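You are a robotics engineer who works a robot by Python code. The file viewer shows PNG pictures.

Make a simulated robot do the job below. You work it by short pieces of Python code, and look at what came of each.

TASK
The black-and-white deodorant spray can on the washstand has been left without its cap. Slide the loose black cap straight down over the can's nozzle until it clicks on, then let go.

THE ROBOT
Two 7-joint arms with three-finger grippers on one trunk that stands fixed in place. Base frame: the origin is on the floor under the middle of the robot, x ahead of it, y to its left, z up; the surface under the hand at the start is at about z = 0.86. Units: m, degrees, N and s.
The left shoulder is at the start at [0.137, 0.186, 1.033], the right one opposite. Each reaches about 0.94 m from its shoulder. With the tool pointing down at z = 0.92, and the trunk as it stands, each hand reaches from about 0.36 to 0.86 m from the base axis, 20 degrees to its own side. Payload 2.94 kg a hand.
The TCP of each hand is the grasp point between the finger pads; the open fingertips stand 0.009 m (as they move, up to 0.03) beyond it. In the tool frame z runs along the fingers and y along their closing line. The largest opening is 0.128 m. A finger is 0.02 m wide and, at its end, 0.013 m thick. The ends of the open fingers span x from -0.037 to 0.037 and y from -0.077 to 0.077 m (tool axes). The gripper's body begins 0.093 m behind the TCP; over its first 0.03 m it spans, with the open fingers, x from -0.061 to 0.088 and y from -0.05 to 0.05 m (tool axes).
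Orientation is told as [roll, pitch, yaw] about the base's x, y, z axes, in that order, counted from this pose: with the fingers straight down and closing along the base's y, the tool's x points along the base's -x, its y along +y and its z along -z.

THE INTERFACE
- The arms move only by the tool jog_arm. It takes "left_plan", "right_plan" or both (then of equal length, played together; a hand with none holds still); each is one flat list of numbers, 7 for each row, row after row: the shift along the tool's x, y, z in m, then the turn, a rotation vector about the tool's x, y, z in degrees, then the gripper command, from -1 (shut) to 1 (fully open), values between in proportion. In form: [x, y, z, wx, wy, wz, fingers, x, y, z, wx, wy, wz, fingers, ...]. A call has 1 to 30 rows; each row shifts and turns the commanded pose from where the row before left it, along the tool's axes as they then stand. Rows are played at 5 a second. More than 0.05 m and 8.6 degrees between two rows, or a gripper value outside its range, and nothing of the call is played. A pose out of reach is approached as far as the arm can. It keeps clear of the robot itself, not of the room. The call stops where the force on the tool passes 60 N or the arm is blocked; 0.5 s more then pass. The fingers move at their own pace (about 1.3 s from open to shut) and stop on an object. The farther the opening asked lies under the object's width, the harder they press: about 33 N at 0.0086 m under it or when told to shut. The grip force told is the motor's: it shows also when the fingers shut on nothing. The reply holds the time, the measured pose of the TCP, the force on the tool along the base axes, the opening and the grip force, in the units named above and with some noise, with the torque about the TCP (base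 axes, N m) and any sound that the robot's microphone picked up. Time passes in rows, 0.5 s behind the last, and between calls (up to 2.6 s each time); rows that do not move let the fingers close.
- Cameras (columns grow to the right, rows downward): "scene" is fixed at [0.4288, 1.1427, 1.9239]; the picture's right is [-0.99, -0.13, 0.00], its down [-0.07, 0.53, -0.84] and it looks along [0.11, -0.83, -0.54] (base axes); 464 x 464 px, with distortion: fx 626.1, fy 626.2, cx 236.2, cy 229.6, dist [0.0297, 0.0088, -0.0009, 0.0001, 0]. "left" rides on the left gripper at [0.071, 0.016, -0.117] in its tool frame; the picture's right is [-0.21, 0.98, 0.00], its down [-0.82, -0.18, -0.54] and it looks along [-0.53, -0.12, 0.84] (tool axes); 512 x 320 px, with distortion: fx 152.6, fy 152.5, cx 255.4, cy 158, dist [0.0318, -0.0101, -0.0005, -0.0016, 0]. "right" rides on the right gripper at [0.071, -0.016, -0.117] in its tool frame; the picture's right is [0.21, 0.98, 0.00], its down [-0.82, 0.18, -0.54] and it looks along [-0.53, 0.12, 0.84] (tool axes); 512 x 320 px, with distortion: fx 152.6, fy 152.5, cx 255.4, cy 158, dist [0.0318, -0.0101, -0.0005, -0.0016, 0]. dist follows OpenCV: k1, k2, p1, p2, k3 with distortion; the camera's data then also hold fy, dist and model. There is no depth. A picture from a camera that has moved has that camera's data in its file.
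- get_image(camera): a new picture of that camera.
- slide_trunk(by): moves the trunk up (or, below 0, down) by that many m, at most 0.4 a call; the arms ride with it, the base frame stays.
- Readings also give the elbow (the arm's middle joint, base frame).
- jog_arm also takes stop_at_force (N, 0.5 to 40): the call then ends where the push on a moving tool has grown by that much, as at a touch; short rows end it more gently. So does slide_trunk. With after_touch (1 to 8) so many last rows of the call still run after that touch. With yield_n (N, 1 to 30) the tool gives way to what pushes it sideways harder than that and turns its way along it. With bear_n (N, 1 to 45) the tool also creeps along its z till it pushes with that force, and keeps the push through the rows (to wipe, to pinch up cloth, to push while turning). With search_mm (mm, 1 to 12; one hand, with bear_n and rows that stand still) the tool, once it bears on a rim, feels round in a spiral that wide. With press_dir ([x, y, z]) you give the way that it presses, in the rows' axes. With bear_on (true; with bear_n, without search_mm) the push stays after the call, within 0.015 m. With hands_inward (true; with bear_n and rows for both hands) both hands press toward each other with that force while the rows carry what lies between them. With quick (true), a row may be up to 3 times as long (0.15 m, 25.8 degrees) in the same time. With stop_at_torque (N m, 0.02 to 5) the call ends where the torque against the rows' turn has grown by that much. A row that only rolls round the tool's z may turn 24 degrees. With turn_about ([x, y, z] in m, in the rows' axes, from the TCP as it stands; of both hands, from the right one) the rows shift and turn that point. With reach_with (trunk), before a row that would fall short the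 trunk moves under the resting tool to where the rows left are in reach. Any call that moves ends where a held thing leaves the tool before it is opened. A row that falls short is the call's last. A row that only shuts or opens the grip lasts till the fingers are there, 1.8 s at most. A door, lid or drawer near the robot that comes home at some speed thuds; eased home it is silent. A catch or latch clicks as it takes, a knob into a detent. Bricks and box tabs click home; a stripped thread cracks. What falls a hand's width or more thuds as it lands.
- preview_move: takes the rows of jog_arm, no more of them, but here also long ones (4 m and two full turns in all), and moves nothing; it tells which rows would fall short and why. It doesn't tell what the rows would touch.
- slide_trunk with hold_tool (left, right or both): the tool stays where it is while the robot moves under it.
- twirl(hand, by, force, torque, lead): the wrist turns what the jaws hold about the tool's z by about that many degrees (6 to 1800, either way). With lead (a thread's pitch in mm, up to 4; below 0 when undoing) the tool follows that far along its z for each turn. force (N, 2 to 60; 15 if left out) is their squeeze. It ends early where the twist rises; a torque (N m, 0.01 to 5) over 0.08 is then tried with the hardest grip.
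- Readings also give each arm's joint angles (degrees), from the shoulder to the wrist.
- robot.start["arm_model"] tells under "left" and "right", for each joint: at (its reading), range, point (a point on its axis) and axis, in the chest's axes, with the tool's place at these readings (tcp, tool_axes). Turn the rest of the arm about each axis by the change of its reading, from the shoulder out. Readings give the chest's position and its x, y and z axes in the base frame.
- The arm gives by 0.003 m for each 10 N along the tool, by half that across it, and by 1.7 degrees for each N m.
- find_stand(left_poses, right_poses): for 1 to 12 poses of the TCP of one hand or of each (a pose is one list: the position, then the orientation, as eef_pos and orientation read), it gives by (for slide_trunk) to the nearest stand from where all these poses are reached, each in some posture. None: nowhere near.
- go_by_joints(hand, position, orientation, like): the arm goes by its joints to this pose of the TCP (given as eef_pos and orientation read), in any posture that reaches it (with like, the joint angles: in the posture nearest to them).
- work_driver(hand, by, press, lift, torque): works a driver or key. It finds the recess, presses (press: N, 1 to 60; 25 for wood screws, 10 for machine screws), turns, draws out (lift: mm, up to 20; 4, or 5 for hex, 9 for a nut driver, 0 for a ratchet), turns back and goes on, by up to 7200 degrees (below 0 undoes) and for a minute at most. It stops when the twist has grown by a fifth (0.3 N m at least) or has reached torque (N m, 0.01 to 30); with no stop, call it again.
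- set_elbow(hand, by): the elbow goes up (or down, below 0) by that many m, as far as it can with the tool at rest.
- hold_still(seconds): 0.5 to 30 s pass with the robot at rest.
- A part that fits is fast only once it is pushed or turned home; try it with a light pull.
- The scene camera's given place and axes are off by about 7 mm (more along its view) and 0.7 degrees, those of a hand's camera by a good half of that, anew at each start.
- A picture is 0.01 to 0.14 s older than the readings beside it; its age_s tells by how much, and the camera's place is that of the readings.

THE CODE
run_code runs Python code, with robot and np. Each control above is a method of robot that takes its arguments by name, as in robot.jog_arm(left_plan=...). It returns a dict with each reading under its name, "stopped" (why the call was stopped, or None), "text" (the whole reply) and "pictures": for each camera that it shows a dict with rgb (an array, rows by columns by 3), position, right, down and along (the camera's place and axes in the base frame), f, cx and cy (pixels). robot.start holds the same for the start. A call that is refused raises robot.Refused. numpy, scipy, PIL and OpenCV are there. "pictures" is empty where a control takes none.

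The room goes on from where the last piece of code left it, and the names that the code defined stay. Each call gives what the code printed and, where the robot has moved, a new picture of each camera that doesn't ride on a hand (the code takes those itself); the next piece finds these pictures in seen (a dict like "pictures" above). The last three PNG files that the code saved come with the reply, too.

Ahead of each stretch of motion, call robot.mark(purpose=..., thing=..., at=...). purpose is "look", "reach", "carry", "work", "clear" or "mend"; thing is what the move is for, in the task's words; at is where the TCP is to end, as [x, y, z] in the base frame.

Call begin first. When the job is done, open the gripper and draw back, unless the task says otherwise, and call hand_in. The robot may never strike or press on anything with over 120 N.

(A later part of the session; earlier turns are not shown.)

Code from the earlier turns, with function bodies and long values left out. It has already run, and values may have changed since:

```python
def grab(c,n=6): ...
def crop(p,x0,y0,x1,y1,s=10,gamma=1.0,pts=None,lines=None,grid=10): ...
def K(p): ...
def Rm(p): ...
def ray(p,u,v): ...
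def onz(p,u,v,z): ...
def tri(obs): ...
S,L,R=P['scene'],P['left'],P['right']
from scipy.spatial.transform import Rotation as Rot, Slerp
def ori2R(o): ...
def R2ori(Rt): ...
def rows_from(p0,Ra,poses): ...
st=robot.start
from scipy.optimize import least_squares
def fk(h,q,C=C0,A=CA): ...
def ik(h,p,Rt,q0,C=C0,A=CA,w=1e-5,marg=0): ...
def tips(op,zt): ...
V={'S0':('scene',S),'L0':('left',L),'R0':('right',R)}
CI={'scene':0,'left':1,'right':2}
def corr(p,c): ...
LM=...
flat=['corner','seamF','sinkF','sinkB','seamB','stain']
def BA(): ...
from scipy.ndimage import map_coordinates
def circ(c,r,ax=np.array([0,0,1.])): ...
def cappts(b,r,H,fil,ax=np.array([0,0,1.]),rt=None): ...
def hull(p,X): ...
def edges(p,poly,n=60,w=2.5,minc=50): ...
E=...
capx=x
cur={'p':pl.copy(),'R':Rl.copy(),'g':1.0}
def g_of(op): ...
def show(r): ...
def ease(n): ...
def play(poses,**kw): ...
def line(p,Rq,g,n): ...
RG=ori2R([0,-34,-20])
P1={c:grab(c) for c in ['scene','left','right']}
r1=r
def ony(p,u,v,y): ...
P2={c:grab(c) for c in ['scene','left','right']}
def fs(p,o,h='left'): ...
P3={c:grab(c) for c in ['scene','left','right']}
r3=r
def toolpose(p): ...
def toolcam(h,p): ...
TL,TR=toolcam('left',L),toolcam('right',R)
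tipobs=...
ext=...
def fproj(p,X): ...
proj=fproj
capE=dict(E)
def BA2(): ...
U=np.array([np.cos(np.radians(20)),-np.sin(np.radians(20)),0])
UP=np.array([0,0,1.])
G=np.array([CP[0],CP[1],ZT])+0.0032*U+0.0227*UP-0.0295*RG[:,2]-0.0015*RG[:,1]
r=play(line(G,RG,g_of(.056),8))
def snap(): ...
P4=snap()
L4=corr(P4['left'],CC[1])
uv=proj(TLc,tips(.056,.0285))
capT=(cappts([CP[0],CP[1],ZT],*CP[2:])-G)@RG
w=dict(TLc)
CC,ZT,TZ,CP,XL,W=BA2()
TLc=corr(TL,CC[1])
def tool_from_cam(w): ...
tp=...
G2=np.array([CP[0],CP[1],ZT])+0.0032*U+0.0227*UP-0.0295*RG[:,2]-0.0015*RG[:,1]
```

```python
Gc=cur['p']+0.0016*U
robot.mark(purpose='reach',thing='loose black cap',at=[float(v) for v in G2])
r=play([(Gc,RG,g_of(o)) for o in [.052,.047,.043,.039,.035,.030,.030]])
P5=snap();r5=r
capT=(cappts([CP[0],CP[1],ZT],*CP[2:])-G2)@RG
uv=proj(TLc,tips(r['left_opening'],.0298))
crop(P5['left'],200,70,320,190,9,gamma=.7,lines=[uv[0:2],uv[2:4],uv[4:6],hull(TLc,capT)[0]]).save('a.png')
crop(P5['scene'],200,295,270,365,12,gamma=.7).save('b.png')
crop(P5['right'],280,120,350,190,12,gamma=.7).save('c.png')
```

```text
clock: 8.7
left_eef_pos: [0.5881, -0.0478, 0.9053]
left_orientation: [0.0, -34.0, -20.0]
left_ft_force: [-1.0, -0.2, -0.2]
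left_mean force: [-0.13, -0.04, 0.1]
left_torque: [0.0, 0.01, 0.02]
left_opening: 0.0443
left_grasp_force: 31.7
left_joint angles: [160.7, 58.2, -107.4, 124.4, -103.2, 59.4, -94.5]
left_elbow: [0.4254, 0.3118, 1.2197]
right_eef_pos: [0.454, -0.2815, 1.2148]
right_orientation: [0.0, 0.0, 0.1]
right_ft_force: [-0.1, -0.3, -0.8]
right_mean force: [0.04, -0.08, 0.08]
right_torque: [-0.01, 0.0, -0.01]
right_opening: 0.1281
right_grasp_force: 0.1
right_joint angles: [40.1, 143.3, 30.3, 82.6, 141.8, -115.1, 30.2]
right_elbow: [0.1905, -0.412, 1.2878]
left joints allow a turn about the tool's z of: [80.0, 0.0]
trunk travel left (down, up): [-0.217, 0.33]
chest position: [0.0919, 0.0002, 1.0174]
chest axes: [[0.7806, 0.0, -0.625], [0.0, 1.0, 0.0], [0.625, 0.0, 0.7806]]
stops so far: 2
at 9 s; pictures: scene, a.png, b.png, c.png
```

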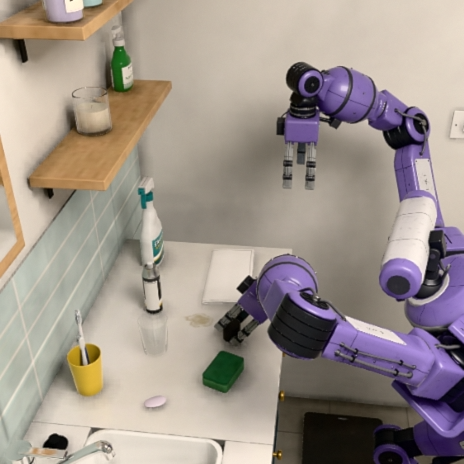

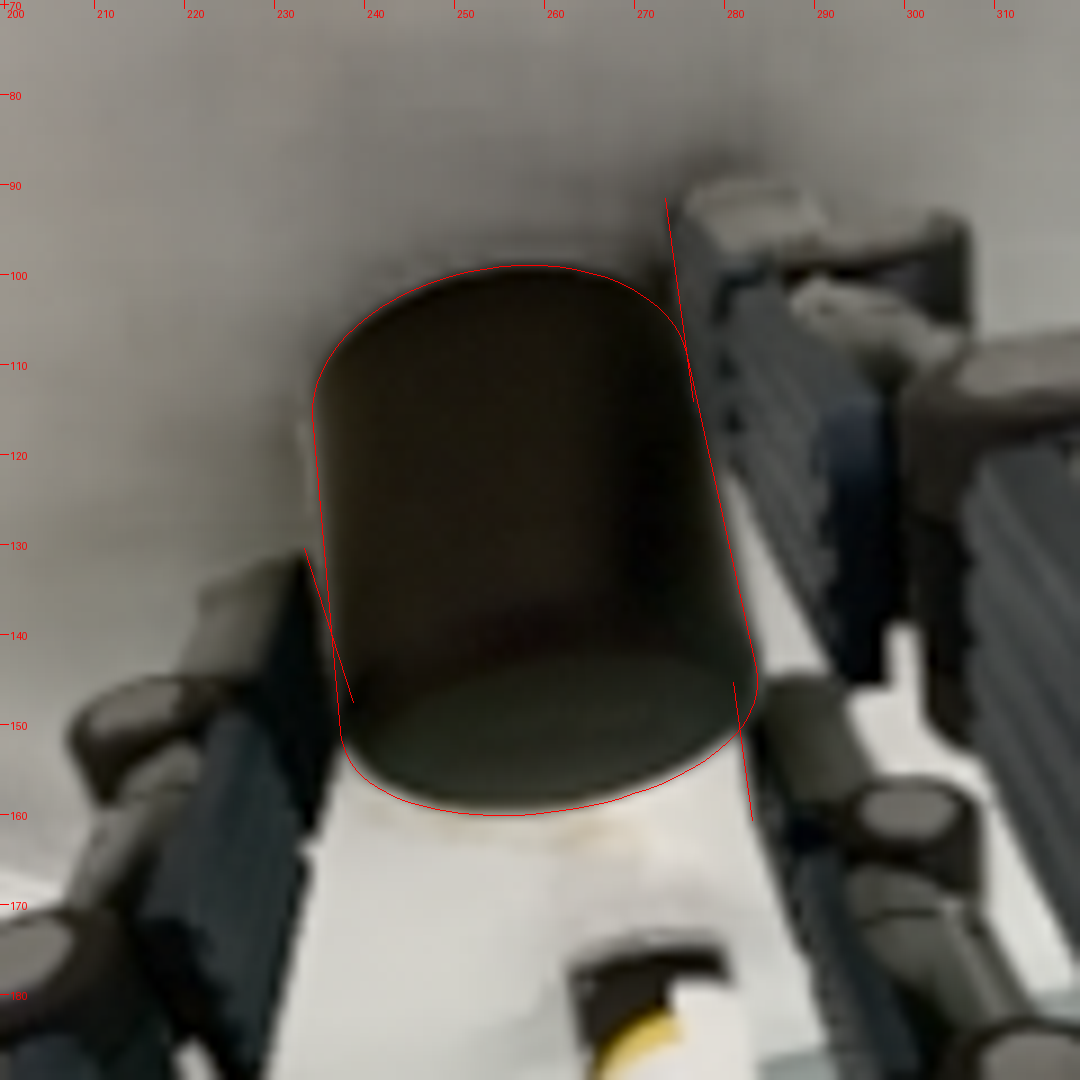

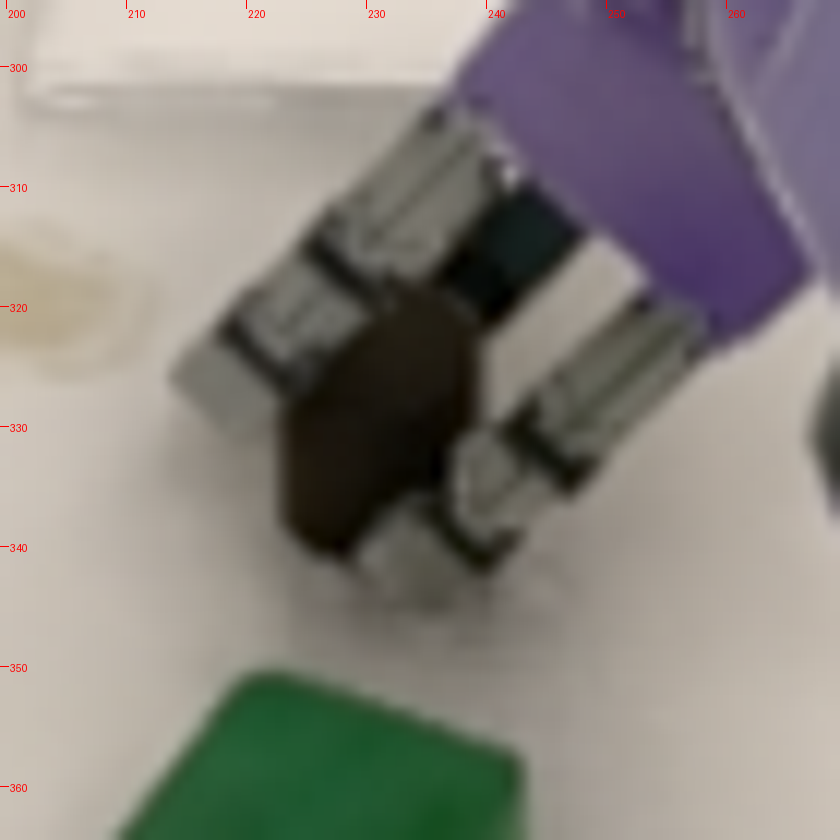

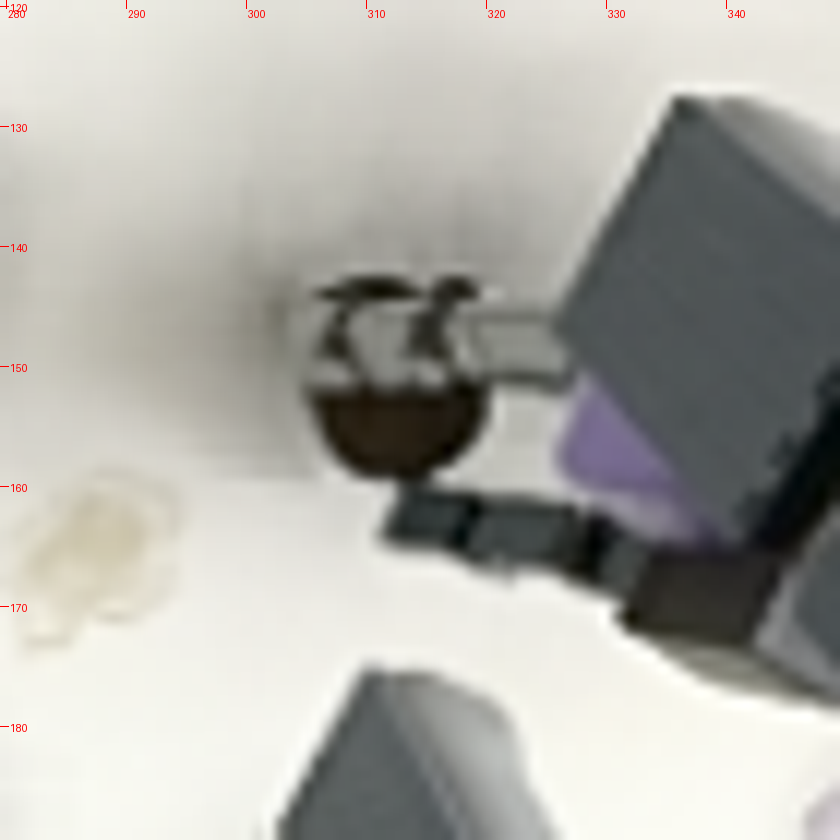

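```python
HOV=np.array([0.8086,-0.1293,1.070])
def bez(ps,s):
    ps=[np.array(p,float) for p in ps]
    while len(ps)>1: ps=[a+(b-a)*s for a,b in zip(ps[:-1],ps[1:])]
    return ps[0]
cur['p']=np.array([0.5879,-0.0471,0.9047])
ctrl=[cur['p'],cur['p']+[0,0,.11],HOV-0.19*U+[0,0,.012],HOV]
poses=[(bez(ctrl,s),RG,cur['g']) for s in ease(18)]
for p,_,_ in poses:print(p)
pv=robot.preview_move(left_plan=rows_from(cur['p'],cur['R'],poses))['text'];print(pv)
if pv.startswith('every'):
    robot.mark(purpose='carry',thing='loose black cap',at=[float(v) for v in HOV])
    r=play(poses)
    P6=snap();r6=r
    crop(P6['left'],200,30,320,180,8,gamma=.7,lines=[hull(TLc,capT)[0]]).save('a.png')
    crop(P6['scene'],115,215,195,320,10,gamma=.7).save('b.png')
    crop(P6['right'],240,175,310,245,12,gamma=.7).save('c.png')
```

```text
[ 0.5879 -0.0471  0.9076]
[ 0.5881 -0.0472  0.9159]
[ 0.5886 -0.0474  0.9284]
[ 0.5901 -0.048   0.9442]
[ 0.593  -0.0491  0.9621]
[ 0.598  -0.0511  0.981 ]
[ 0.6058 -0.0541  0.9997]
[ 0.6167 -0.0583  1.0174]
[ 0.6313 -0.0638  1.0331]
[ 0.6496 -0.0707  1.0463]
[ 0.6712 -0.0788  1.0566]
[ 0.6956 -0.0879  1.064 ]
[ 0.7215 -0.0974  1.0686]
[ 0.7473 -0.1069  1.0708]
[ 0.7711 -0.1156  1.0714]
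[ 0.7907 -0.1228  1.071 ]
[ 0.8039 -0.1276  1.0703]
[ 0.8086 -0.1293  1.07  ]
every row is in reach
clock: 11.3
left_eef_pos: [0.6383, -0.0667, 1.0381]
left_orientation: [-0.1, -34.0, -20.0]
left_ft_force: [0.5, -0.4, 0.2]
left_torque: [0.0, 0.05, -0.01]
left_opening: 0.0443
left_grasp_force: 31.4
left_joint angles: [160.7, 57.3, -91.9, 105.4, -87.6, 71.9, -115.7]
left_elbow: [0.4251, 0.3056, 1.2278]
right_eef_pos: [0.4536, -0.2812, 1.2151]
right_orientation: [0.0, -0.1, 0.1]
right_ft_force: [0.2, 0.0, 0.5]
right_torque: [0.0, 0.02, 0.01]
right_opening: 0.1281
right_grasp_force: 0.1
right_joint angles: [40.1, 143.3, 30.4, 82.6, 141.8, -115.1, 30.1]
right_elbow: [0.1908, -0.4103, 1.2846]
left joints allow a turn about the tool's z of: [20.0, -290.0]
trunk travel left (down, up): [-0.218, 0.329]
chest position: [0.0917, 0.0004, 1.017]
chest axes: [[0.7806, -0.0001, -0.6251], [0.0, 1.0, -0.0002], [0.6251, 0.0001, 0.7806]]
stops so far: 3
stopped in row 11 (left hand): the arm was blocked (arm near the robot's body); the commanded pose is now the measured one
at 11 s; pictures: scene, a.png, b.png, c.png
```

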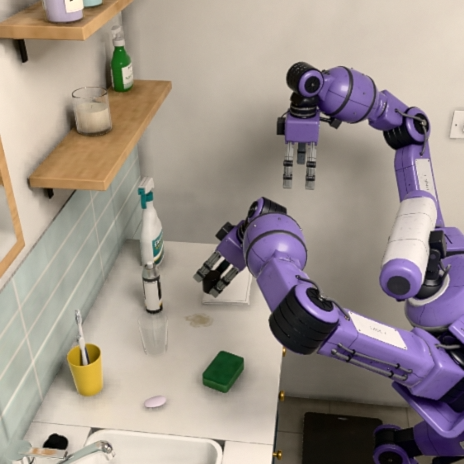

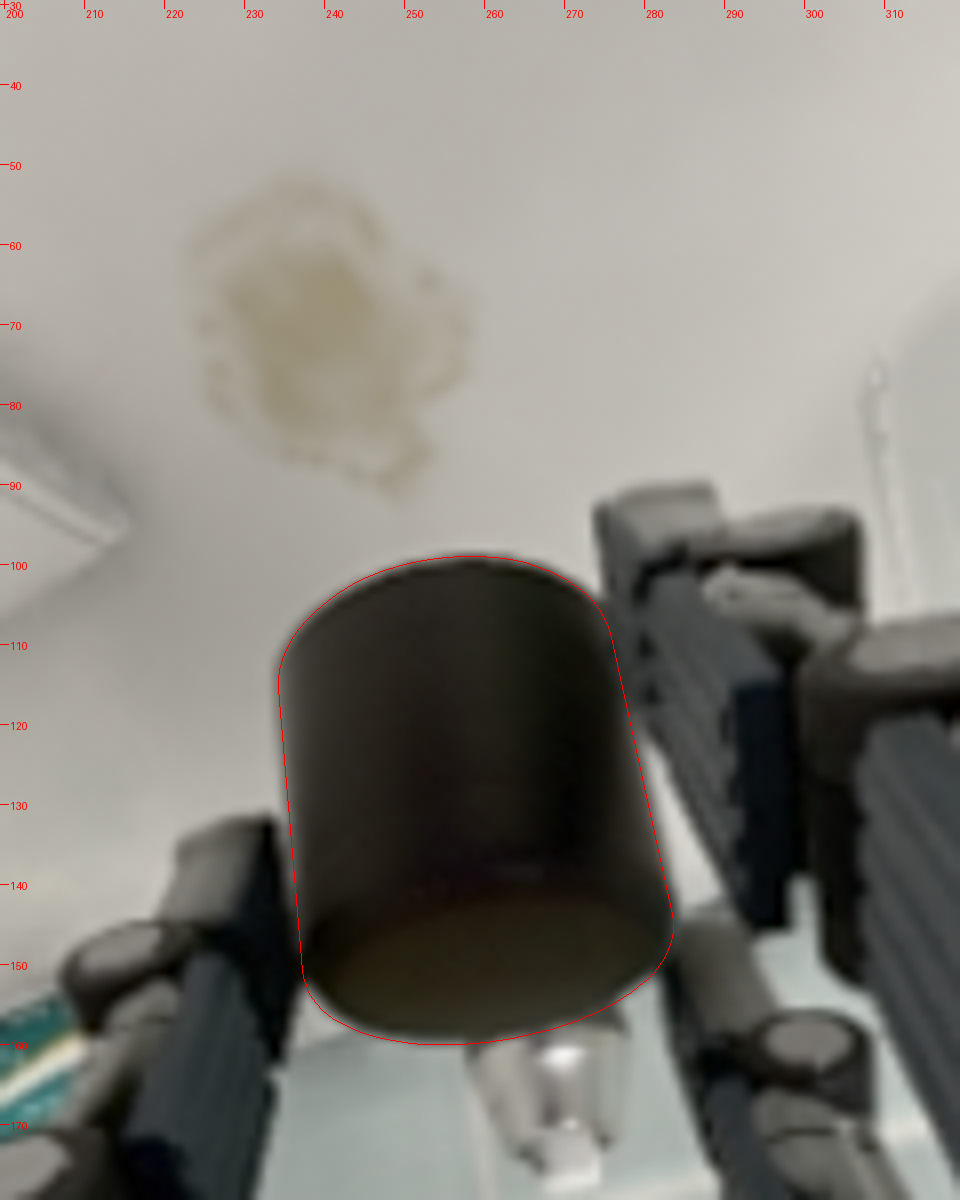

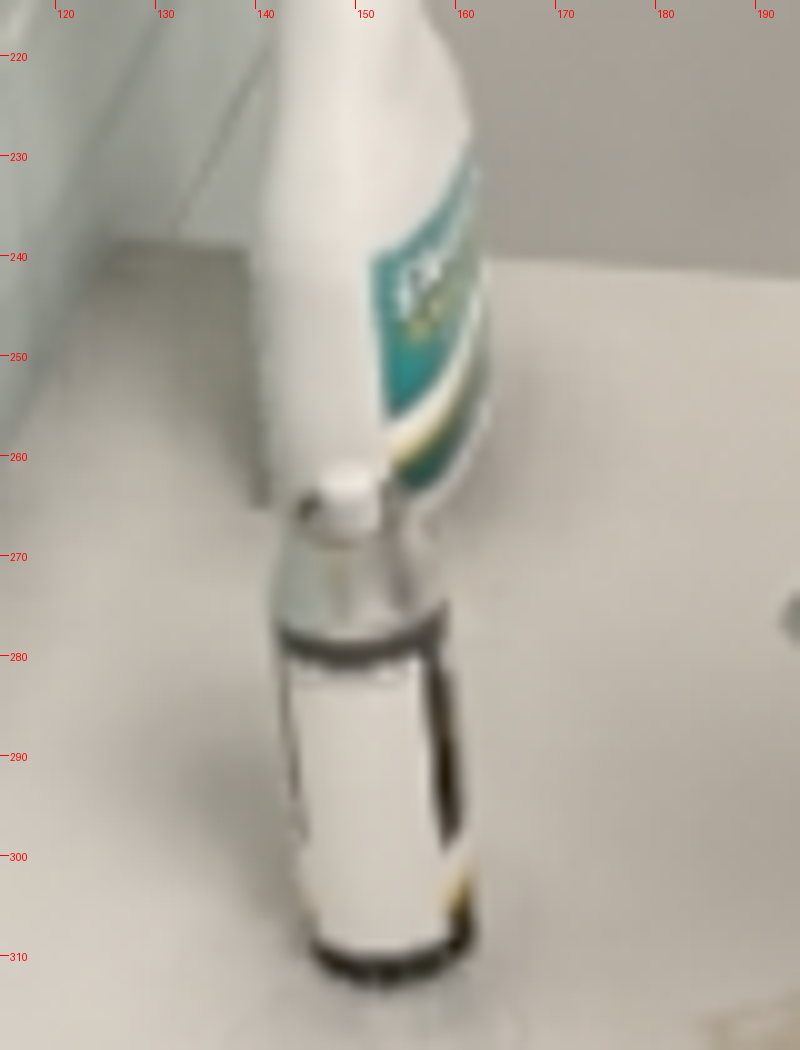

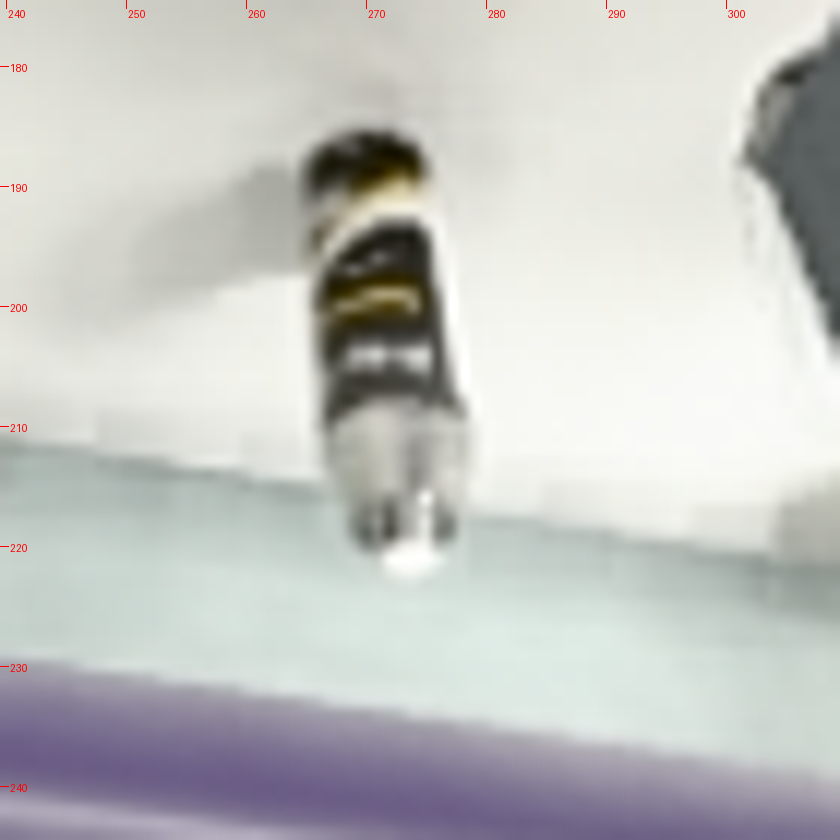

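```python
Cn=np.array(r['chest position']);An=np.array(r['chest axes']).T
def ik3(p,Rt,q0,j3):
    def res(q):
        f=fk('left',q,Cn,An);return np.r_[f[0]-p,0.2*Rot.from_matrix(f[1]@Rt.T).as_rotvec(),.01*(q[2]-j3)]
    s=least_squares(res,q0,x_scale=50);return s.x
qn=np.array(r['left_joint angles'])
for nm,p in [('now',cur['p']),('mid',(cur['p']+HOV)/2+[0,0,.012]),('hov',HOV),('end',HOV-[0,0,.055])]:
    print(nm);q=qn.copy()
    for j3 in [-92,-100,-110,-120,-130,-140,-147]:
        q=ik3(p,RG,q,j3);print('  ',q.round(1),fk('left',q,Cn,An)[2][3].round(3))
```

```text
now
   [ 160.9   57.2  -92.   105.3  -87.4   71.8 -115.7] [0.422 0.304 1.228]
   [ 166.8   56.6 -100.   105.2  -83.9   66.5 -116.2] [0.407 0.299 1.252]
   [ 174.1   55.  -110.   105.1  -79.1   59.8 -117.3] [0.385 0.288 1.281]
   [ 181.2   52.1 -120.   104.9  -73.2   52.8 -119.4] [0.362 0.271 1.308]
   [ 188.    47.9 -130.   104.7  -65.5   45.4 -123.1] [0.336 0.248 1.334]
   [ 194.2   42.  -140.   104.4  -54.5   37.7 -129.8] [0.307 0.216 1.357]
   [ 198.    36.8 -147.   104.2  -43.2   32.5 -137.8] [0.285 0.188 1.37 ]
mid
   [ 158.9   47.4  -92.    82.4  -84.4   71.7 -129.6] [0.444 0.245 1.221]
   [ 163.8   46.9 -100.    82.3  -79.1   66.8 -130.3] [0.431 0.24  1.243]
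   [ 169.9   45.4 -110.    82.2  -71.9   60.7 -132.1] [0.413 0.229 1.269]
   [ 175.6   42.8 -120.    82.1  -63.6   54.7 -135. ] [0.393 0.214 1.292]
   [ 181.    39.1 -130.    81.8  -53.6   48.9 -139.6] [0.372 0.193 1.313]
   [ 185.8   34.3 -140.    81.6  -41.    43.5 -146.5] [0.35  0.166 1.33 ]
   [ 188.8   30.3 -147.    81.5  -30.3   40.3 -153.1] [0.334 0.143 1.339]
hov
   [ 155.5   33.8  -92.    53.7  -81.2   71.3 -145.5] [0.463 0.162 1.196]
   [ 158.9   33.5 -100.    53.7  -74.1   67.7 -146.4] [0.455 0.158 1.211]
   [ 163.    32.3 -110.    53.6  -64.8   63.3 -148.2] [0.443 0.15  1.229]
   [ 166.9   30.4 -120.    53.5  -54.7   59.2 -151. ] [0.43  0.138 1.245]
   [ 170.4   27.9 -130.    53.3  -43.6   55.5 -154.8] [0.418 0.124 1.258]
   [ 173.5   24.6 -140.    53.2  -31.5   52.5 -159.6] [0.405 0.106 1.268]
   [ 175.3   22.  -147.    53.   -22.4   50.9 -163.6] [0.396 0.093 1.273]
end
   [ 151.3   35.9  -92.    61.1  -85.9   67.4 -140.2] [0.475 0.179 1.173]
   [ 155.1   35.5 -100.    61.   -79.2   63.3 -140.8] [0.466 0.174 1.191]
   [ 159.8   34.2 -110.    60.9  -70.2   58.2 -142.4] [0.454 0.164 1.212]
   [ 164.2   32.1 -120.    60.8  -60.2   53.4 -145.1] [0.441 0.15  1.232]
   [ 168.2   29.2 -130.    60.6  -48.9   48.9 -149.2] [0.427 0.133 1.248]
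   [ 171.8   25.5 -140.    60.5  -36.    45.1 -154.9] [0.413 0.112 1.26 ]
   [ 173.9   22.4 -147.    60.3  -25.8   43.  -159.9] [0.403 0.096 1.266]
at 11 s; pictures: none, as the robot has not moved
```

```python
f0=fk('left',qn,Cn,An)
for tgt in [[130,60,-92,25,-87,72,-116],[100,60,-92,25,-87,72,-116],[150,60,-92,15,-87,72,-116]]:
    poses=[]
    for s in np.linspace(0,1,31)[1:]:
        f=fk('left',qn+(np.array(tgt)-qn)*s,Cn,An);poses.append((f[0],f[1],cur['g']))
    print(tgt,robot.preview_move(left_plan=rows_from(f0[0],f0[1],poses))['text'][:330])
for yaw in [-10,-20,-30]:
  Rq=ori2R([0,-34,yaw]);dR=Rot.from_euler('z',yaw+20,degrees=True).as_matrix()
  ax=np.array([.8216,-.1323,HOV[2]]);H=ax+dR@(HOV-ax)
  for nm,d in [('fwd',U*.06),('right',np.array([0,-.06,0])),('up',UP*.06),('down',-UP*.09)]:
    poses=line(H,Rq,cur['g'],15)+[(H+d*s,Rq,cur['g']) for s in np.arange(1,16)/15]
    print(yaw,nm,robot.preview_move(left_plan=rows_from(cur['p'],cur['R'],poses))['text'][:260])
crop(P6['scene'],190,170,464,464,4).save('a.png')
```

```text
[130, 60, -92, 25, -87, 72, -116] left hand would fall short: row 19, 21, 22, 23, 24, 25, 26, 27, 28, 29, 30 (row 19: the arm would meet the robot's body; short by 0.012 m and 1.0 degrees; another posture of the arm reaches the last pose; with reach_with the robot looks for a place from which the rows are in reach)
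[100, 60, -92, 25, -87, 72, -116] left hand would fall short: row 13, 14, 15, 16, 17, 18, 19, 20, 21, 22, 23, 24, 25, 26, 27, 28, 29, 30 (row 13: the arm would meet the robot's body; short by 0.029 m and 3.0 degrees; another posture of the arm reaches the last pose; with reach_with the robot looks for a place from which the rows are in reach)
[150, 60, -92, 15, -87, 72, -116] left hand would fall short: row 25, 29, 30 (row 25: the arm would meet the robot's body; short by 0.011 m and 2.0 degrees; the last pose is in reach with the trunk moved by 0.1 m; with reach_with the robot looks for a place from which the rows are in reach)
-10 fwd left hand would fall short: row 24, 27, 28, 29, 30 (row 24: the arm would meet the robot's body; short by 0.004 m and 0.0 degrees; no clear posture reaches the last pose from here; it does with the tool turned by [-5.0, -30.0, 0.0] degrees about the base axes;
-10 right every row is in reach
-10 up every row is in reach
-10 down every row is in reach
-20 fwd left hand would fall short: row 24, 27, 28, 29, 30 (row 24: the arm would meet the robot's body; short by 0.004 m and 0.0 degrees; no clear posture reaches the last pose from here; it does with the tool turned by [-10.0, -28.0, 0.0] degrees about the base axes
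-20 right every row is in reach
-20 up every row is in reach
-20 down every row is in reach
-30 fwd left hand would fall short: row 25, 26, 27, 28, 29, 30 (row 25: the arm would meet the robot's body; short by 0.004 m and 0.0 degrees; no clear posture reaches the last pose from here; it does with the tool turned by [-15.0, -26.0, 0.0] degrees about the base 
-30 right every row is in reach
-30 up every row is in reach
-30 down every row is in reach
at 11 s; pictures: scene, a.png
```

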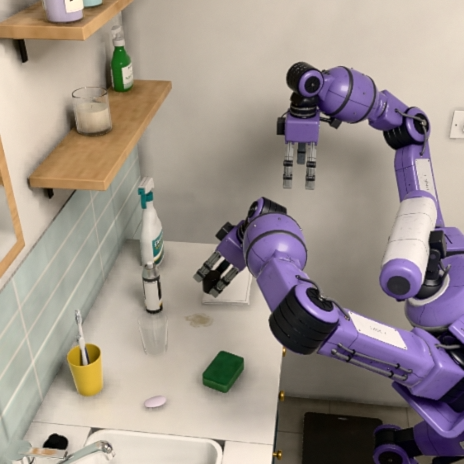

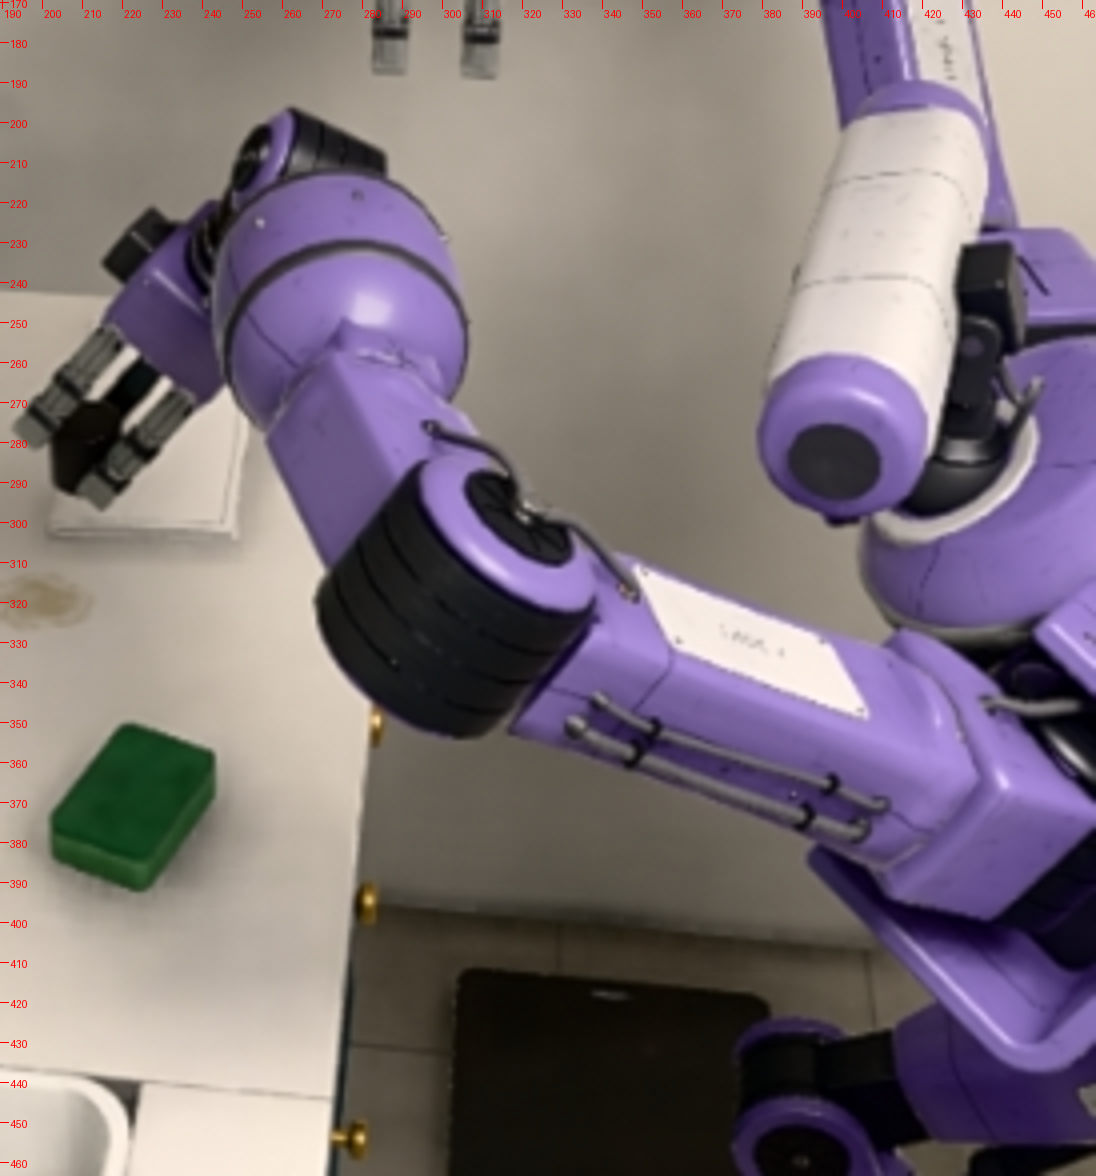

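```python
robot.mark(purpose='carry',thing='loose black cap',at=[float(v) for v in HOV])
r=robot.set_elbow(hand='left',by=0.032);show(r)
cur['p']=(cur['p']+np.array(r['left_eef_pos']))/2;cur['R']=ori2R(r['left_orientation'])
ctrl=[cur['p'],cur['p']+0.07*U+[0,0,.034],HOV]
poses=[(bez(ctrl,s),RG,cur['g']) for s in ease(13)]
pv=robot.preview_move(left_plan=rows_from(cur['p'],cur['R'],poses))['text'];print(pv)
if pv.startswith('every'):
    r=play(poses)
    P7=snap();r7=r
    crop(P7['left'],200,20,320,180,8,gamma=.7,lines=[hull(TLc,capT)[0]]).save('a.png')
    crop(P7['scene'],115,215,195,320,10,gamma=.7).save('b.png')
    crop(P7['right'],240,175,310,245,12,gamma=.7).save('c.png')
```

```text
stopped None
clock 12.1
left_eef_pos [0.6386, -0.0669, 1.0376]
left_orientation [0.1, -33.9, -19.9]
left_ft_force [-0.6, -0.9, -0.6]
left_torque [0.02, -0.02, 0.01]
left_opening 0.0443
left_grasp_force 31.5
left_joint angles [168.3, 56.4, -102.3, 105.3, -83.1, 65.0, -116.2]
chest position [0.0918, 0.0002, 1.0174]
right_eef_pos [0.4538, -0.2815, 1.215]
left hand would fall short: row 12 (row 12: the arm would meet the robot's body; short by 0.007 m and 0.0 degrees; the last pose is in reach with the trunk moved by 0.1 m; with reach_with the robot looks for a place from which the rows are in reach)
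at 12 s; pictures: scene
```

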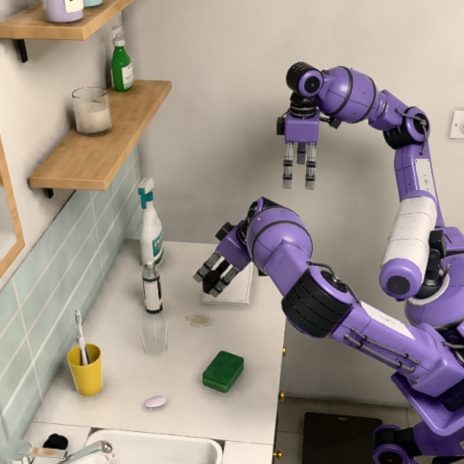

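```python
for dz in [0,0.005,0.01]:
  for n in [12,14,16,18]:
    H=HOV+[0,0,dz];ctrl=[cur['p'],cur['p']+0.07*U+[0,0,.034+dz],H]
    poses=[(bez(ctrl,s),RG,cur['g']) for s in ease(n)]
    p2=poses+[(H-UP*(0.056+dz)*s,RG,cur['g']) for s in np.arange(1,13)/12]
    print(dz,n,robot.preview_move(left_plan=rows_from(cur['p'],cur['R'],p2))['text'][:150])
q=np.array(r['left_joint angles'])
for p,Rq,_ in poses:
    q,e=ik('left',p,Rq,q,Cn,An);print(q.round(1))
```

```text
0 12 left hand would fall short: row 11, 15, 16, 17, 18, 19, 20, 21, 22, 23, 24 (row 11: the arm would meet the robot's body; short by 0.012 m and 0.0 degr
0 14 left hand would fall short: row 13, 15, 16, 17, 18, 19, 20, 21, 22, 23, 24, 25, 26 (row 13: the arm would meet the robot's body; short by 0.007 m and 
0 16 left hand would fall short: row 15, 17, 18, 19, 20, 21, 22, 23, 24, 25, 26, 27, 28 (row 15: the arm would meet the robot's body; short by 0.007 m and 
0 18 left hand would fall short: row 15, 19, 20, 21, 22, 23, 24, 25, 26, 27, 28, 29, 30 (row 15: the arm would meet the robot's body; short by 0.009 m and 
0.005 12 left hand would fall short: row 11, 12 (row 11: the arm would meet the robot's body; short by 0.01 m and 0.0 degrees; the last pose is in reach with t
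0.005 14 left hand would fall short: row 13, 14 (row 13: the arm would meet the robot's body; short by 0.009 m and 0.0 degrees; the last pose is in reach with 
0.005 16 left hand would fall short: row 14, 15 (row 14: the arm would meet the robot's body; short by 0.006 m and 0.0 degrees; the last pose is in reach with 
0.005 18 left hand would fall short: row 16, 17 (row 16: the arm would meet the robot's body; short by 0.007 m and 0.0 degrees; the last pose is in reach with 
0.01 12 left hand would fall short: row 11, 12, 13, 14, 15, 16, 17, 18, 19, 20, 21, 22, 23, 24 (row 11: the arm would meet the robot's body; short by 0.009 m 
0.01 14 left hand would fall short: row 13, 14, 15, 16, 17, 18, 19, 20, 21, 22, 23, 24, 25, 26 (row 13: the arm would meet the robot's body; short by 0.009 m 
0.01 16 left hand would fall short: row 14, 15 (row 14: the arm would meet the robot's body; short by 0.01 m and 0.0 degrees; the last pose is in reach with t
0.01 18 left hand would fall short: row 15, 19, 20, 21, 22, 23, 24, 25, 26, 27, 28, 29, 30 (row 15: the arm would meet the robot's body; short by 0.011 m and 
[ 168.3   56.3 -102.1  104.9  -82.9   65.1 -116.5]
[ 168.2   55.9 -102.   103.9  -82.6   65.2 -117.2]
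[ 168.    55.4 -101.9  102.5  -82.2   65.4 -118.2]
[ 167.8   54.6 -101.7  100.5  -81.7   65.6 -119.5]
[ 167.4   53.7 -101.5   98.1  -81.1   65.8 -121.1]
[ 167.    52.6 -101.2   95.2  -80.5   66.1 -122.9]
[ 166.4   51.2 -101.    91.9  -79.9   66.4 -124.9]
[ 165.8   49.7 -100.7   88.3  -79.3   66.6 -127.1]
[ 165.    48.  -100.4   84.4  -78.7   66.9 -129.4]
[ 164.2   46.1 -100.1   80.2  -78.1   67.2 -131.8]
[ 163.3   44.1  -99.8   75.8  -77.5   67.5 -134.3]
[ 162.4   42.1  -99.5   71.2  -77.    67.8 -136.8]
[ 161.5   40.   -99.2   66.7  -76.5   68.1 -139.3]
[ 160.6   37.9  -98.9   62.4  -76.    68.5 -141.7]
[ 159.9   36.1  -98.6   58.4  -75.6   68.8 -143.8]
[ 159.3   34.5  -98.3   55.1  -75.3   69.1 -145.6]
[ 158.9   33.4  -98.2   52.8  -75.1   69.3 -146.8]
[ 158.7   33.1  -98.1   52.   -75.    69.4 -147.3]
at 12 s; pictures: scene
```

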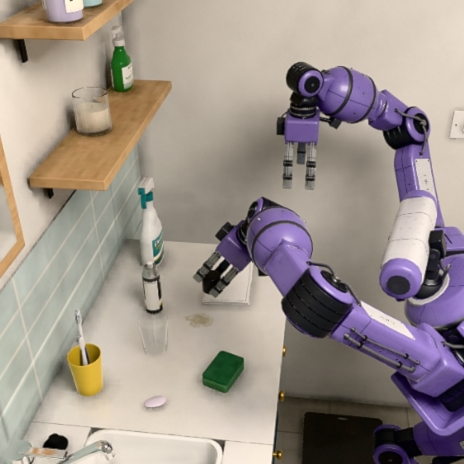

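```python
WP=HOV-0.046*U+[0,0,.001]
ctrl=[cur['p'],cur['p']+0.06*U+[0,0,.032],WP]
poses=[(bez(ctrl,s),RG,cur['g']) for s in ease(10)]
pv=robot.preview_move(left_plan=rows_from(cur['p'],cur['R'],poses))['text'];print(pv)
if pv.startswith('every'):
    robot.mark(purpose='carry',thing='loose black cap',at=[float(v) for v in HOV])
    r=play(poses)
    P7=snap();r7=r
    crop(P7['left'],200,20,320,180,8,gamma=.7,lines=[hull(TLc,capT)[0]]).save('a.png')
    crop(P7['scene'],125,215,205,320,10,gamma=.7).save('b.png')
    crop(P7['right'],245,175,315,245,12,gamma=.7).save('c.png')
    qn=np.array(r['left_joint angles'])
    for j3 in [qn[2],-105,-110,-115,-120]:
        q=ik3(WP,RG,qn,j3);el=fk('left',q,Cn,An)[2][3];out=[q[0]]
        for a,b in [(WP,HOV),(HOV,HOV-.056*UP)]:
            for s in np.arange(1,6)/5: q,e=ik('left',a+(b-a)*s,RG,q,Cn,An)
            out.append(q[0])
        print(j3,el,np.round(out,1))
```

```text
every row is in reach
clock: 14.3
left_eef_pos: [0.7648, -0.1133, 1.0703]
left_orientation: [0.1, -33.8, -20.0]
left_ft_force: [0.7, 0.6, 0.0]
left_torque: [0.04, 0.02, 0.0]
left_opening: 0.0443
left_grasp_force: 31.7
left_joint angles: [166.1, 39.9, -108.8, 69.7, -69.9, 62.2, -139.0]
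left_elbow: [0.4303, 0.1954, 1.2527]
right_eef_pos: [0.4541, -0.2816, 1.2147]
right_orientation: [0.0, -0.1, 0.1]
right_ft_force: [0.0, -0.2, 0.0]
right_torque: [0.02, 0.03, 0.04]
right_opening: 0.1281
right_grasp_force: 0.0
right_joint angles: [40.1, 143.3, 30.3, 82.7, 141.7, -115.0, 30.2]
right_elbow: [0.1911, -0.4122, 1.2865]
left joints allow a turn about the tool's z of: [30.0, -310.0]
trunk travel left (down, up): [-0.218, 0.329]
chest position: [0.0918, 0.0, 1.0177]
chest axes: [[0.7808, 0.0001, -0.6248], [0.0, 1.0, 0.0002], [0.6248, -0.0001, 0.7808]]
stops so far: 3
-108.8 [0.4297 0.1951 1.2511] [166.3 161.8 159.5]
-105 [0.4357 0.1991 1.2426] [164.3 160.3 157.8]
-110 [0.4277 0.1937 1.2537] [166.9 162.3 160. ]
-115 [0.4195 0.1872 1.2643] [169.4 164.2 162.2]
-120 [0.411  0.1795 1.2742] [171.8 165.4 163.6]
at 14 s; pictures: scene, a.png, b.png, c.png
```

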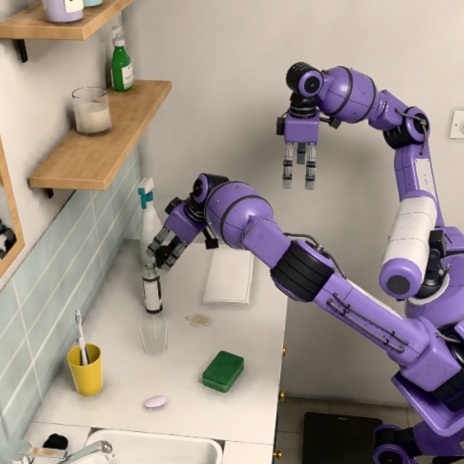

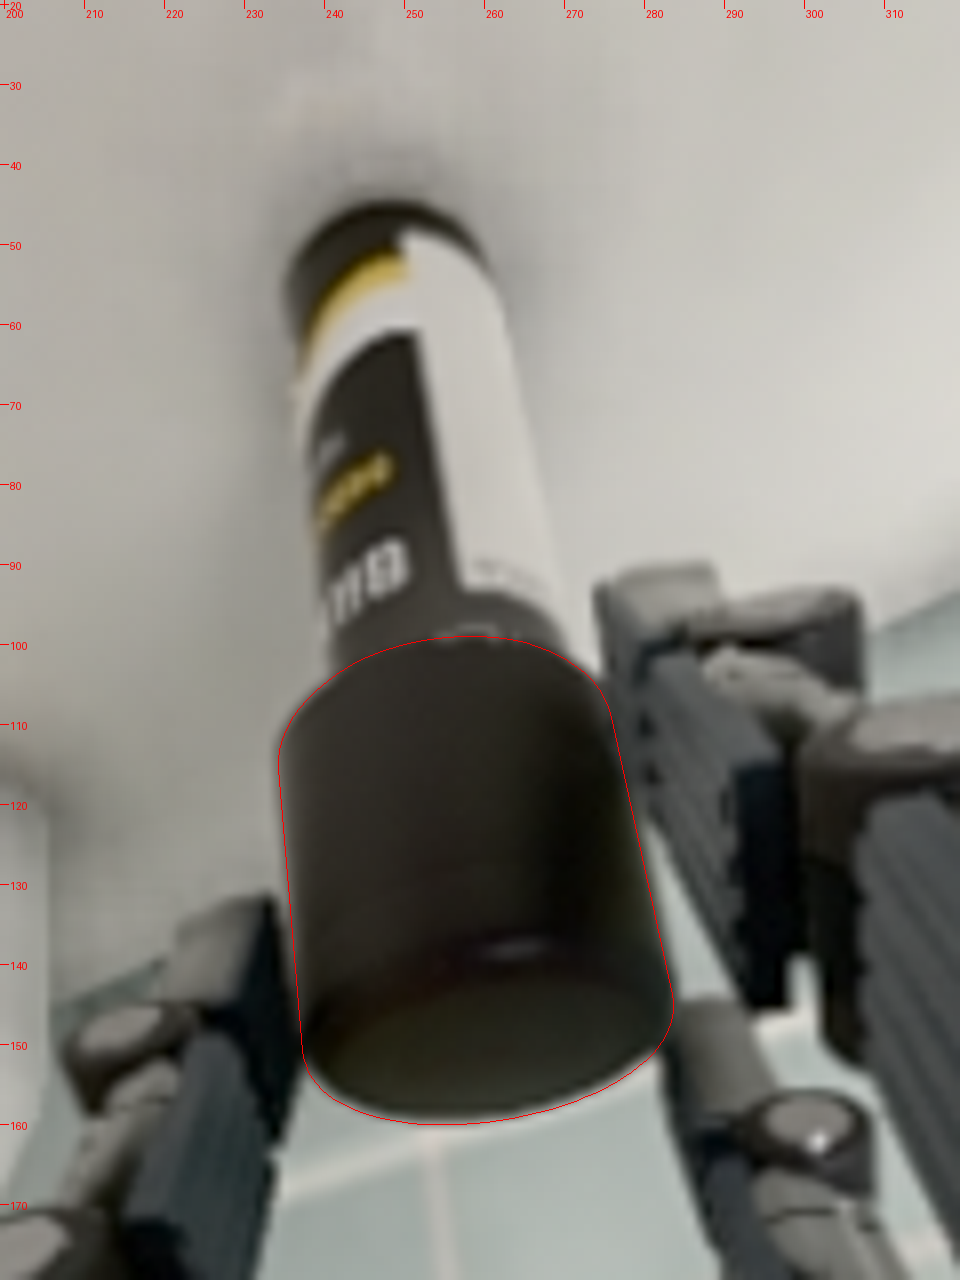

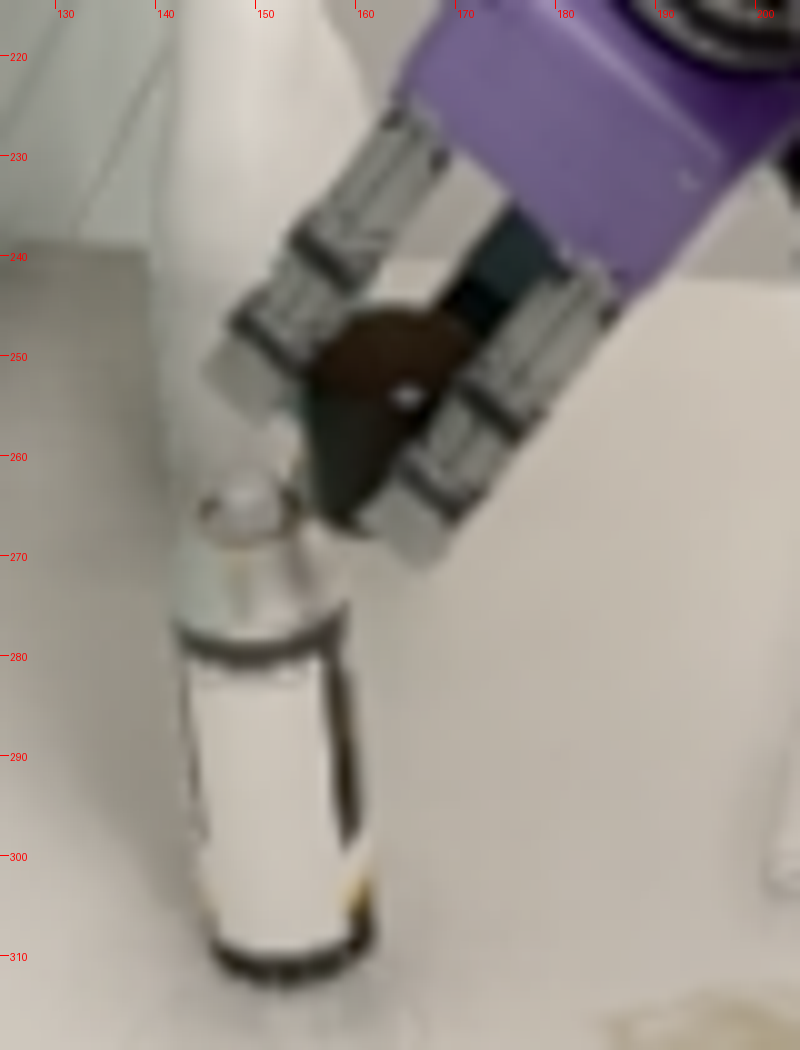

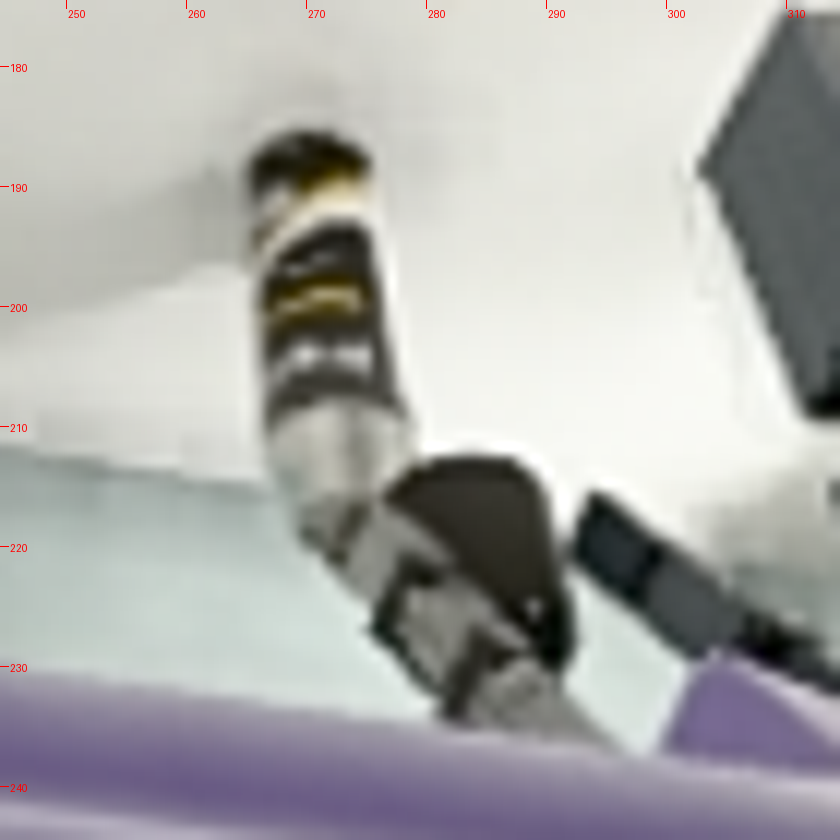

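```python
def edges_open(p,pts,sign,w=2.0,minc=35,n=30):
    # sub-pixel edges along an open curve; sign: image direction (dark -> bright) roughly
    g=p['rgb'].mean(2);d=np.r_[0,np.cumsum(np.linalg.norm(np.diff(pts,axis=0),axis=1))]
    f=lambda s:np.c_[np.interp(s,d,pts[:,0]),np.interp(s,d,pts[:,1])]
    s=np.linspace(.2,d[-1]-.2,max(4,int(d[-1])));pt=f(s);t=f(s+.2)-f(s-.2);t/=np.linalg.norm(t,axis=1)[:,None];nr=np.c_[t[:,1],-t[:,0]]
    if (nr@sign).mean()<0:nr=-nr
    out=[];ts=np.linspace(-w,w,41)
    for a,b in zip(pt,nr):
        q=a+np.outer(ts,b);v=map_coordinates(g,[q[:,1],q[:,0]],order=3);dv=np.gradient(v,ts);i=np.argmax(dv)
        if i in(0,40) or dv[i]<minc/2: continue
        out.append(q[i])
    return np.array(out)
def arc(p,c,r,a0=-80,a1=80):
    d=p['position'][:2]-np.array(c[:2]);a=np.arctan2(d[1],d[0])+np.radians(np.linspace(a0,a1,41))
    return np.array(c)+r*np.c_[np.cos(a),np.sin(a),0*a]
def cdist(p,c,r,Ee):
    uv=proj(p,arc(p,c,r,-100,100));a=uv[:-1];t=np.diff(uv,axis=0);l=np.linalg.norm(t,axis=1);t=t/l[:,None]
    d=Ee[:,None]-a[None];al=np.clip((d*t).sum(2),0,l);dd=np.linalg.norm(d-al[...,None]*t,axis=2);i=dd.argmin(1);k=np.arange(len(Ee))
    return d[k,i,0]*t[i,1]-d[k,i,1]*t[i,0]
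W['L7']=corr(P7['left'],CC[1]);W['L6']=corr(P6['left'],CC[1])
cx=np.array([.8216,-.1323,.0218,ZT,ZT+.109,ZT+.119])
def can_edges(w,cx,rings):
    out={}
    for i,sg in [(3,-1),(4,-1),(5,1)]:
        if i not in rings: continue
        c=[cx[0],cx[1],cx[i]];s=(proj(w,np.array(c)+[0,0,.01*sg])-proj(w,c))[0]
        e=edges_open(w,proj(w,arc(w,c,cx[2],-70,70)),s,w=1.8)
        if len(e)>2: out[i]=e
    return out
for it in range(2):
    CE={v:can_edges(W[v],cx,[3,4] if v=='L7' else [3,4,5]) for v in ['S0','L0','R0','L1','L2','L3','L4','L7']}
    def res(x,vs=CE):
        return np.concatenate([cdist(W[v],[x[0],x[1],x[i]],x[2],e) for v in vs for i,e in CE[v].items()])
    s=least_squares(res,cx,x_scale=.001,loss='soft_l1',f_scale=.3);cx=s.x;print(cx,s.fun.std())
for v in CE:
    s=least_squares(lambda y:res(np.r_[y,cx[2:]],[v]),cx[:2],x_scale=.001,loss='soft_l1',f_scale=.3);print(v,s.x,s.fun.std().round(2),{i:len(e) for i,e in CE[v].items()})
# cap in the hand
def capfit(pic,x0,free_tilt=True,mask=None):
    w=dict(TLc);w['rgb']=pic['rgb']
    def pts(x):
        ax=Rot.from_rotvec([x[3],x[4],0]).as_matrix()[:,2];return cappts(x[:3],*CP[2:],ax=ax)@RG
    x=np.array(x0)
    for it in range(2):
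        e=edges(w,hull(TLc,pts(x))[0],n=150,w=2.2,minc=35)
        if mask is not None:e=e[mask(e)]
        def rs(x):
            eq=hull(TLc,pts(x))[1];return np.r_[(e@eq[:,:2].T+eq[:,2]).max(1),x[3:]*(3 if free_tilt else 1e3)]
        s=least_squares(rs,x,x_scale=[.001]*3+[.02]*2,loss='soft_l1',f_scale=.3);x=s.x
    return x,s.fun.std(),len(e)
b0=np.r_[np.array([CP[0],CP[1],ZT])-G2,0,0]
for nm,pp in [('4',P4),('5',P5),('6',P6),('7',P7)]:
    for ft in [True,False]:
        x,sd,n=capfit(pp['left'],b0,ft);print(nm,x[:3],np.degrees(x[3:]).round(1),round(sd,2),n)
print(tool_from_cam(W['L7'])[0],R2ori(tool_from_cam(W['L7'])[1]))
crop(W['L7'],225,35,285,110,12,lines=[proj(W['L7'],circ([cx[0],cx[1],z],cx[2])) for z in cx[3:]],pts=np.vstack(list(CE['L7'].values()))).save('a.png')
crop(W['L6'],245,145,295,190,16,lines=[proj(W['L6'],circ([cx[0],cx[1],z],rr)) for z,rr in [(cx[5],cx[2]),(1.0,.014),(1.012,.008)]]).save('b.png')
```

```text
[ 0.8216 -0.1334  0.023   0.8628  0.9661  0.9763] 0.4790652348670588
[ 0.8214 -0.1334  0.0232  0.8635  0.9661  0.9764] 0.4340666201001654
S0 [ 0.8212 -0.133 ] 0.21 {3: 18, 4: 17, 5: 17}
L0 [ 0.8218 -0.134 ] 0.33 {3: 14, 4: 16, 5: 15}
R0 [ 0.8206 -0.1344] 0.43 {3: 12, 4: 12, 5: 13}
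L1 [ 0.8217 -0.1337] 0.4 {3: 15, 4: 16, 5: 16}
L2 [ 0.8221 -0.1341] 0.34 {3: 15, 4: 15, 5: 16}
L3 [ 0.8211 -0.1331] 0.5 {3: 17, 4: 13, 5: 17}
L4 [ 0.8221 -0.1331] 0.7 {3: 17, 4: 12}
L7 [ 0.8214 -0.1333] 0.4 {3: 34, 4: 23}
4 [ 0.0147 -0.0034 -0.047 ] [0.2 0.3] 0.25 142
4 [ 0.0148 -0.0035 -0.047 ] [0. 0.] 0.25 142
5 [ 0.0132 -0.0032 -0.0475] [-1.   0.3] 0.18 100
5 [ 0.0131 -0.0027 -0.0474] [-0.  0.] 0.21 102
6 [ 0.0127 -0.0034 -0.0472] [-1.6  1.2] 0.31 111
6 [ 0.0129 -0.0027 -0.047 ] [-0.  0.] 0.37 110
7 [ 0.0125 -0.0031 -0.0474] [-1.4  0.7] 0.16 90
7 [ 0.0122 -0.0024 -0.0471] [-0.  0.] 0.27 91
[ 0.7644 -0.1135  1.0682] [  0.2286 -33.696  -20.0561]
at 14 s; pictures: a.png, b.png
```

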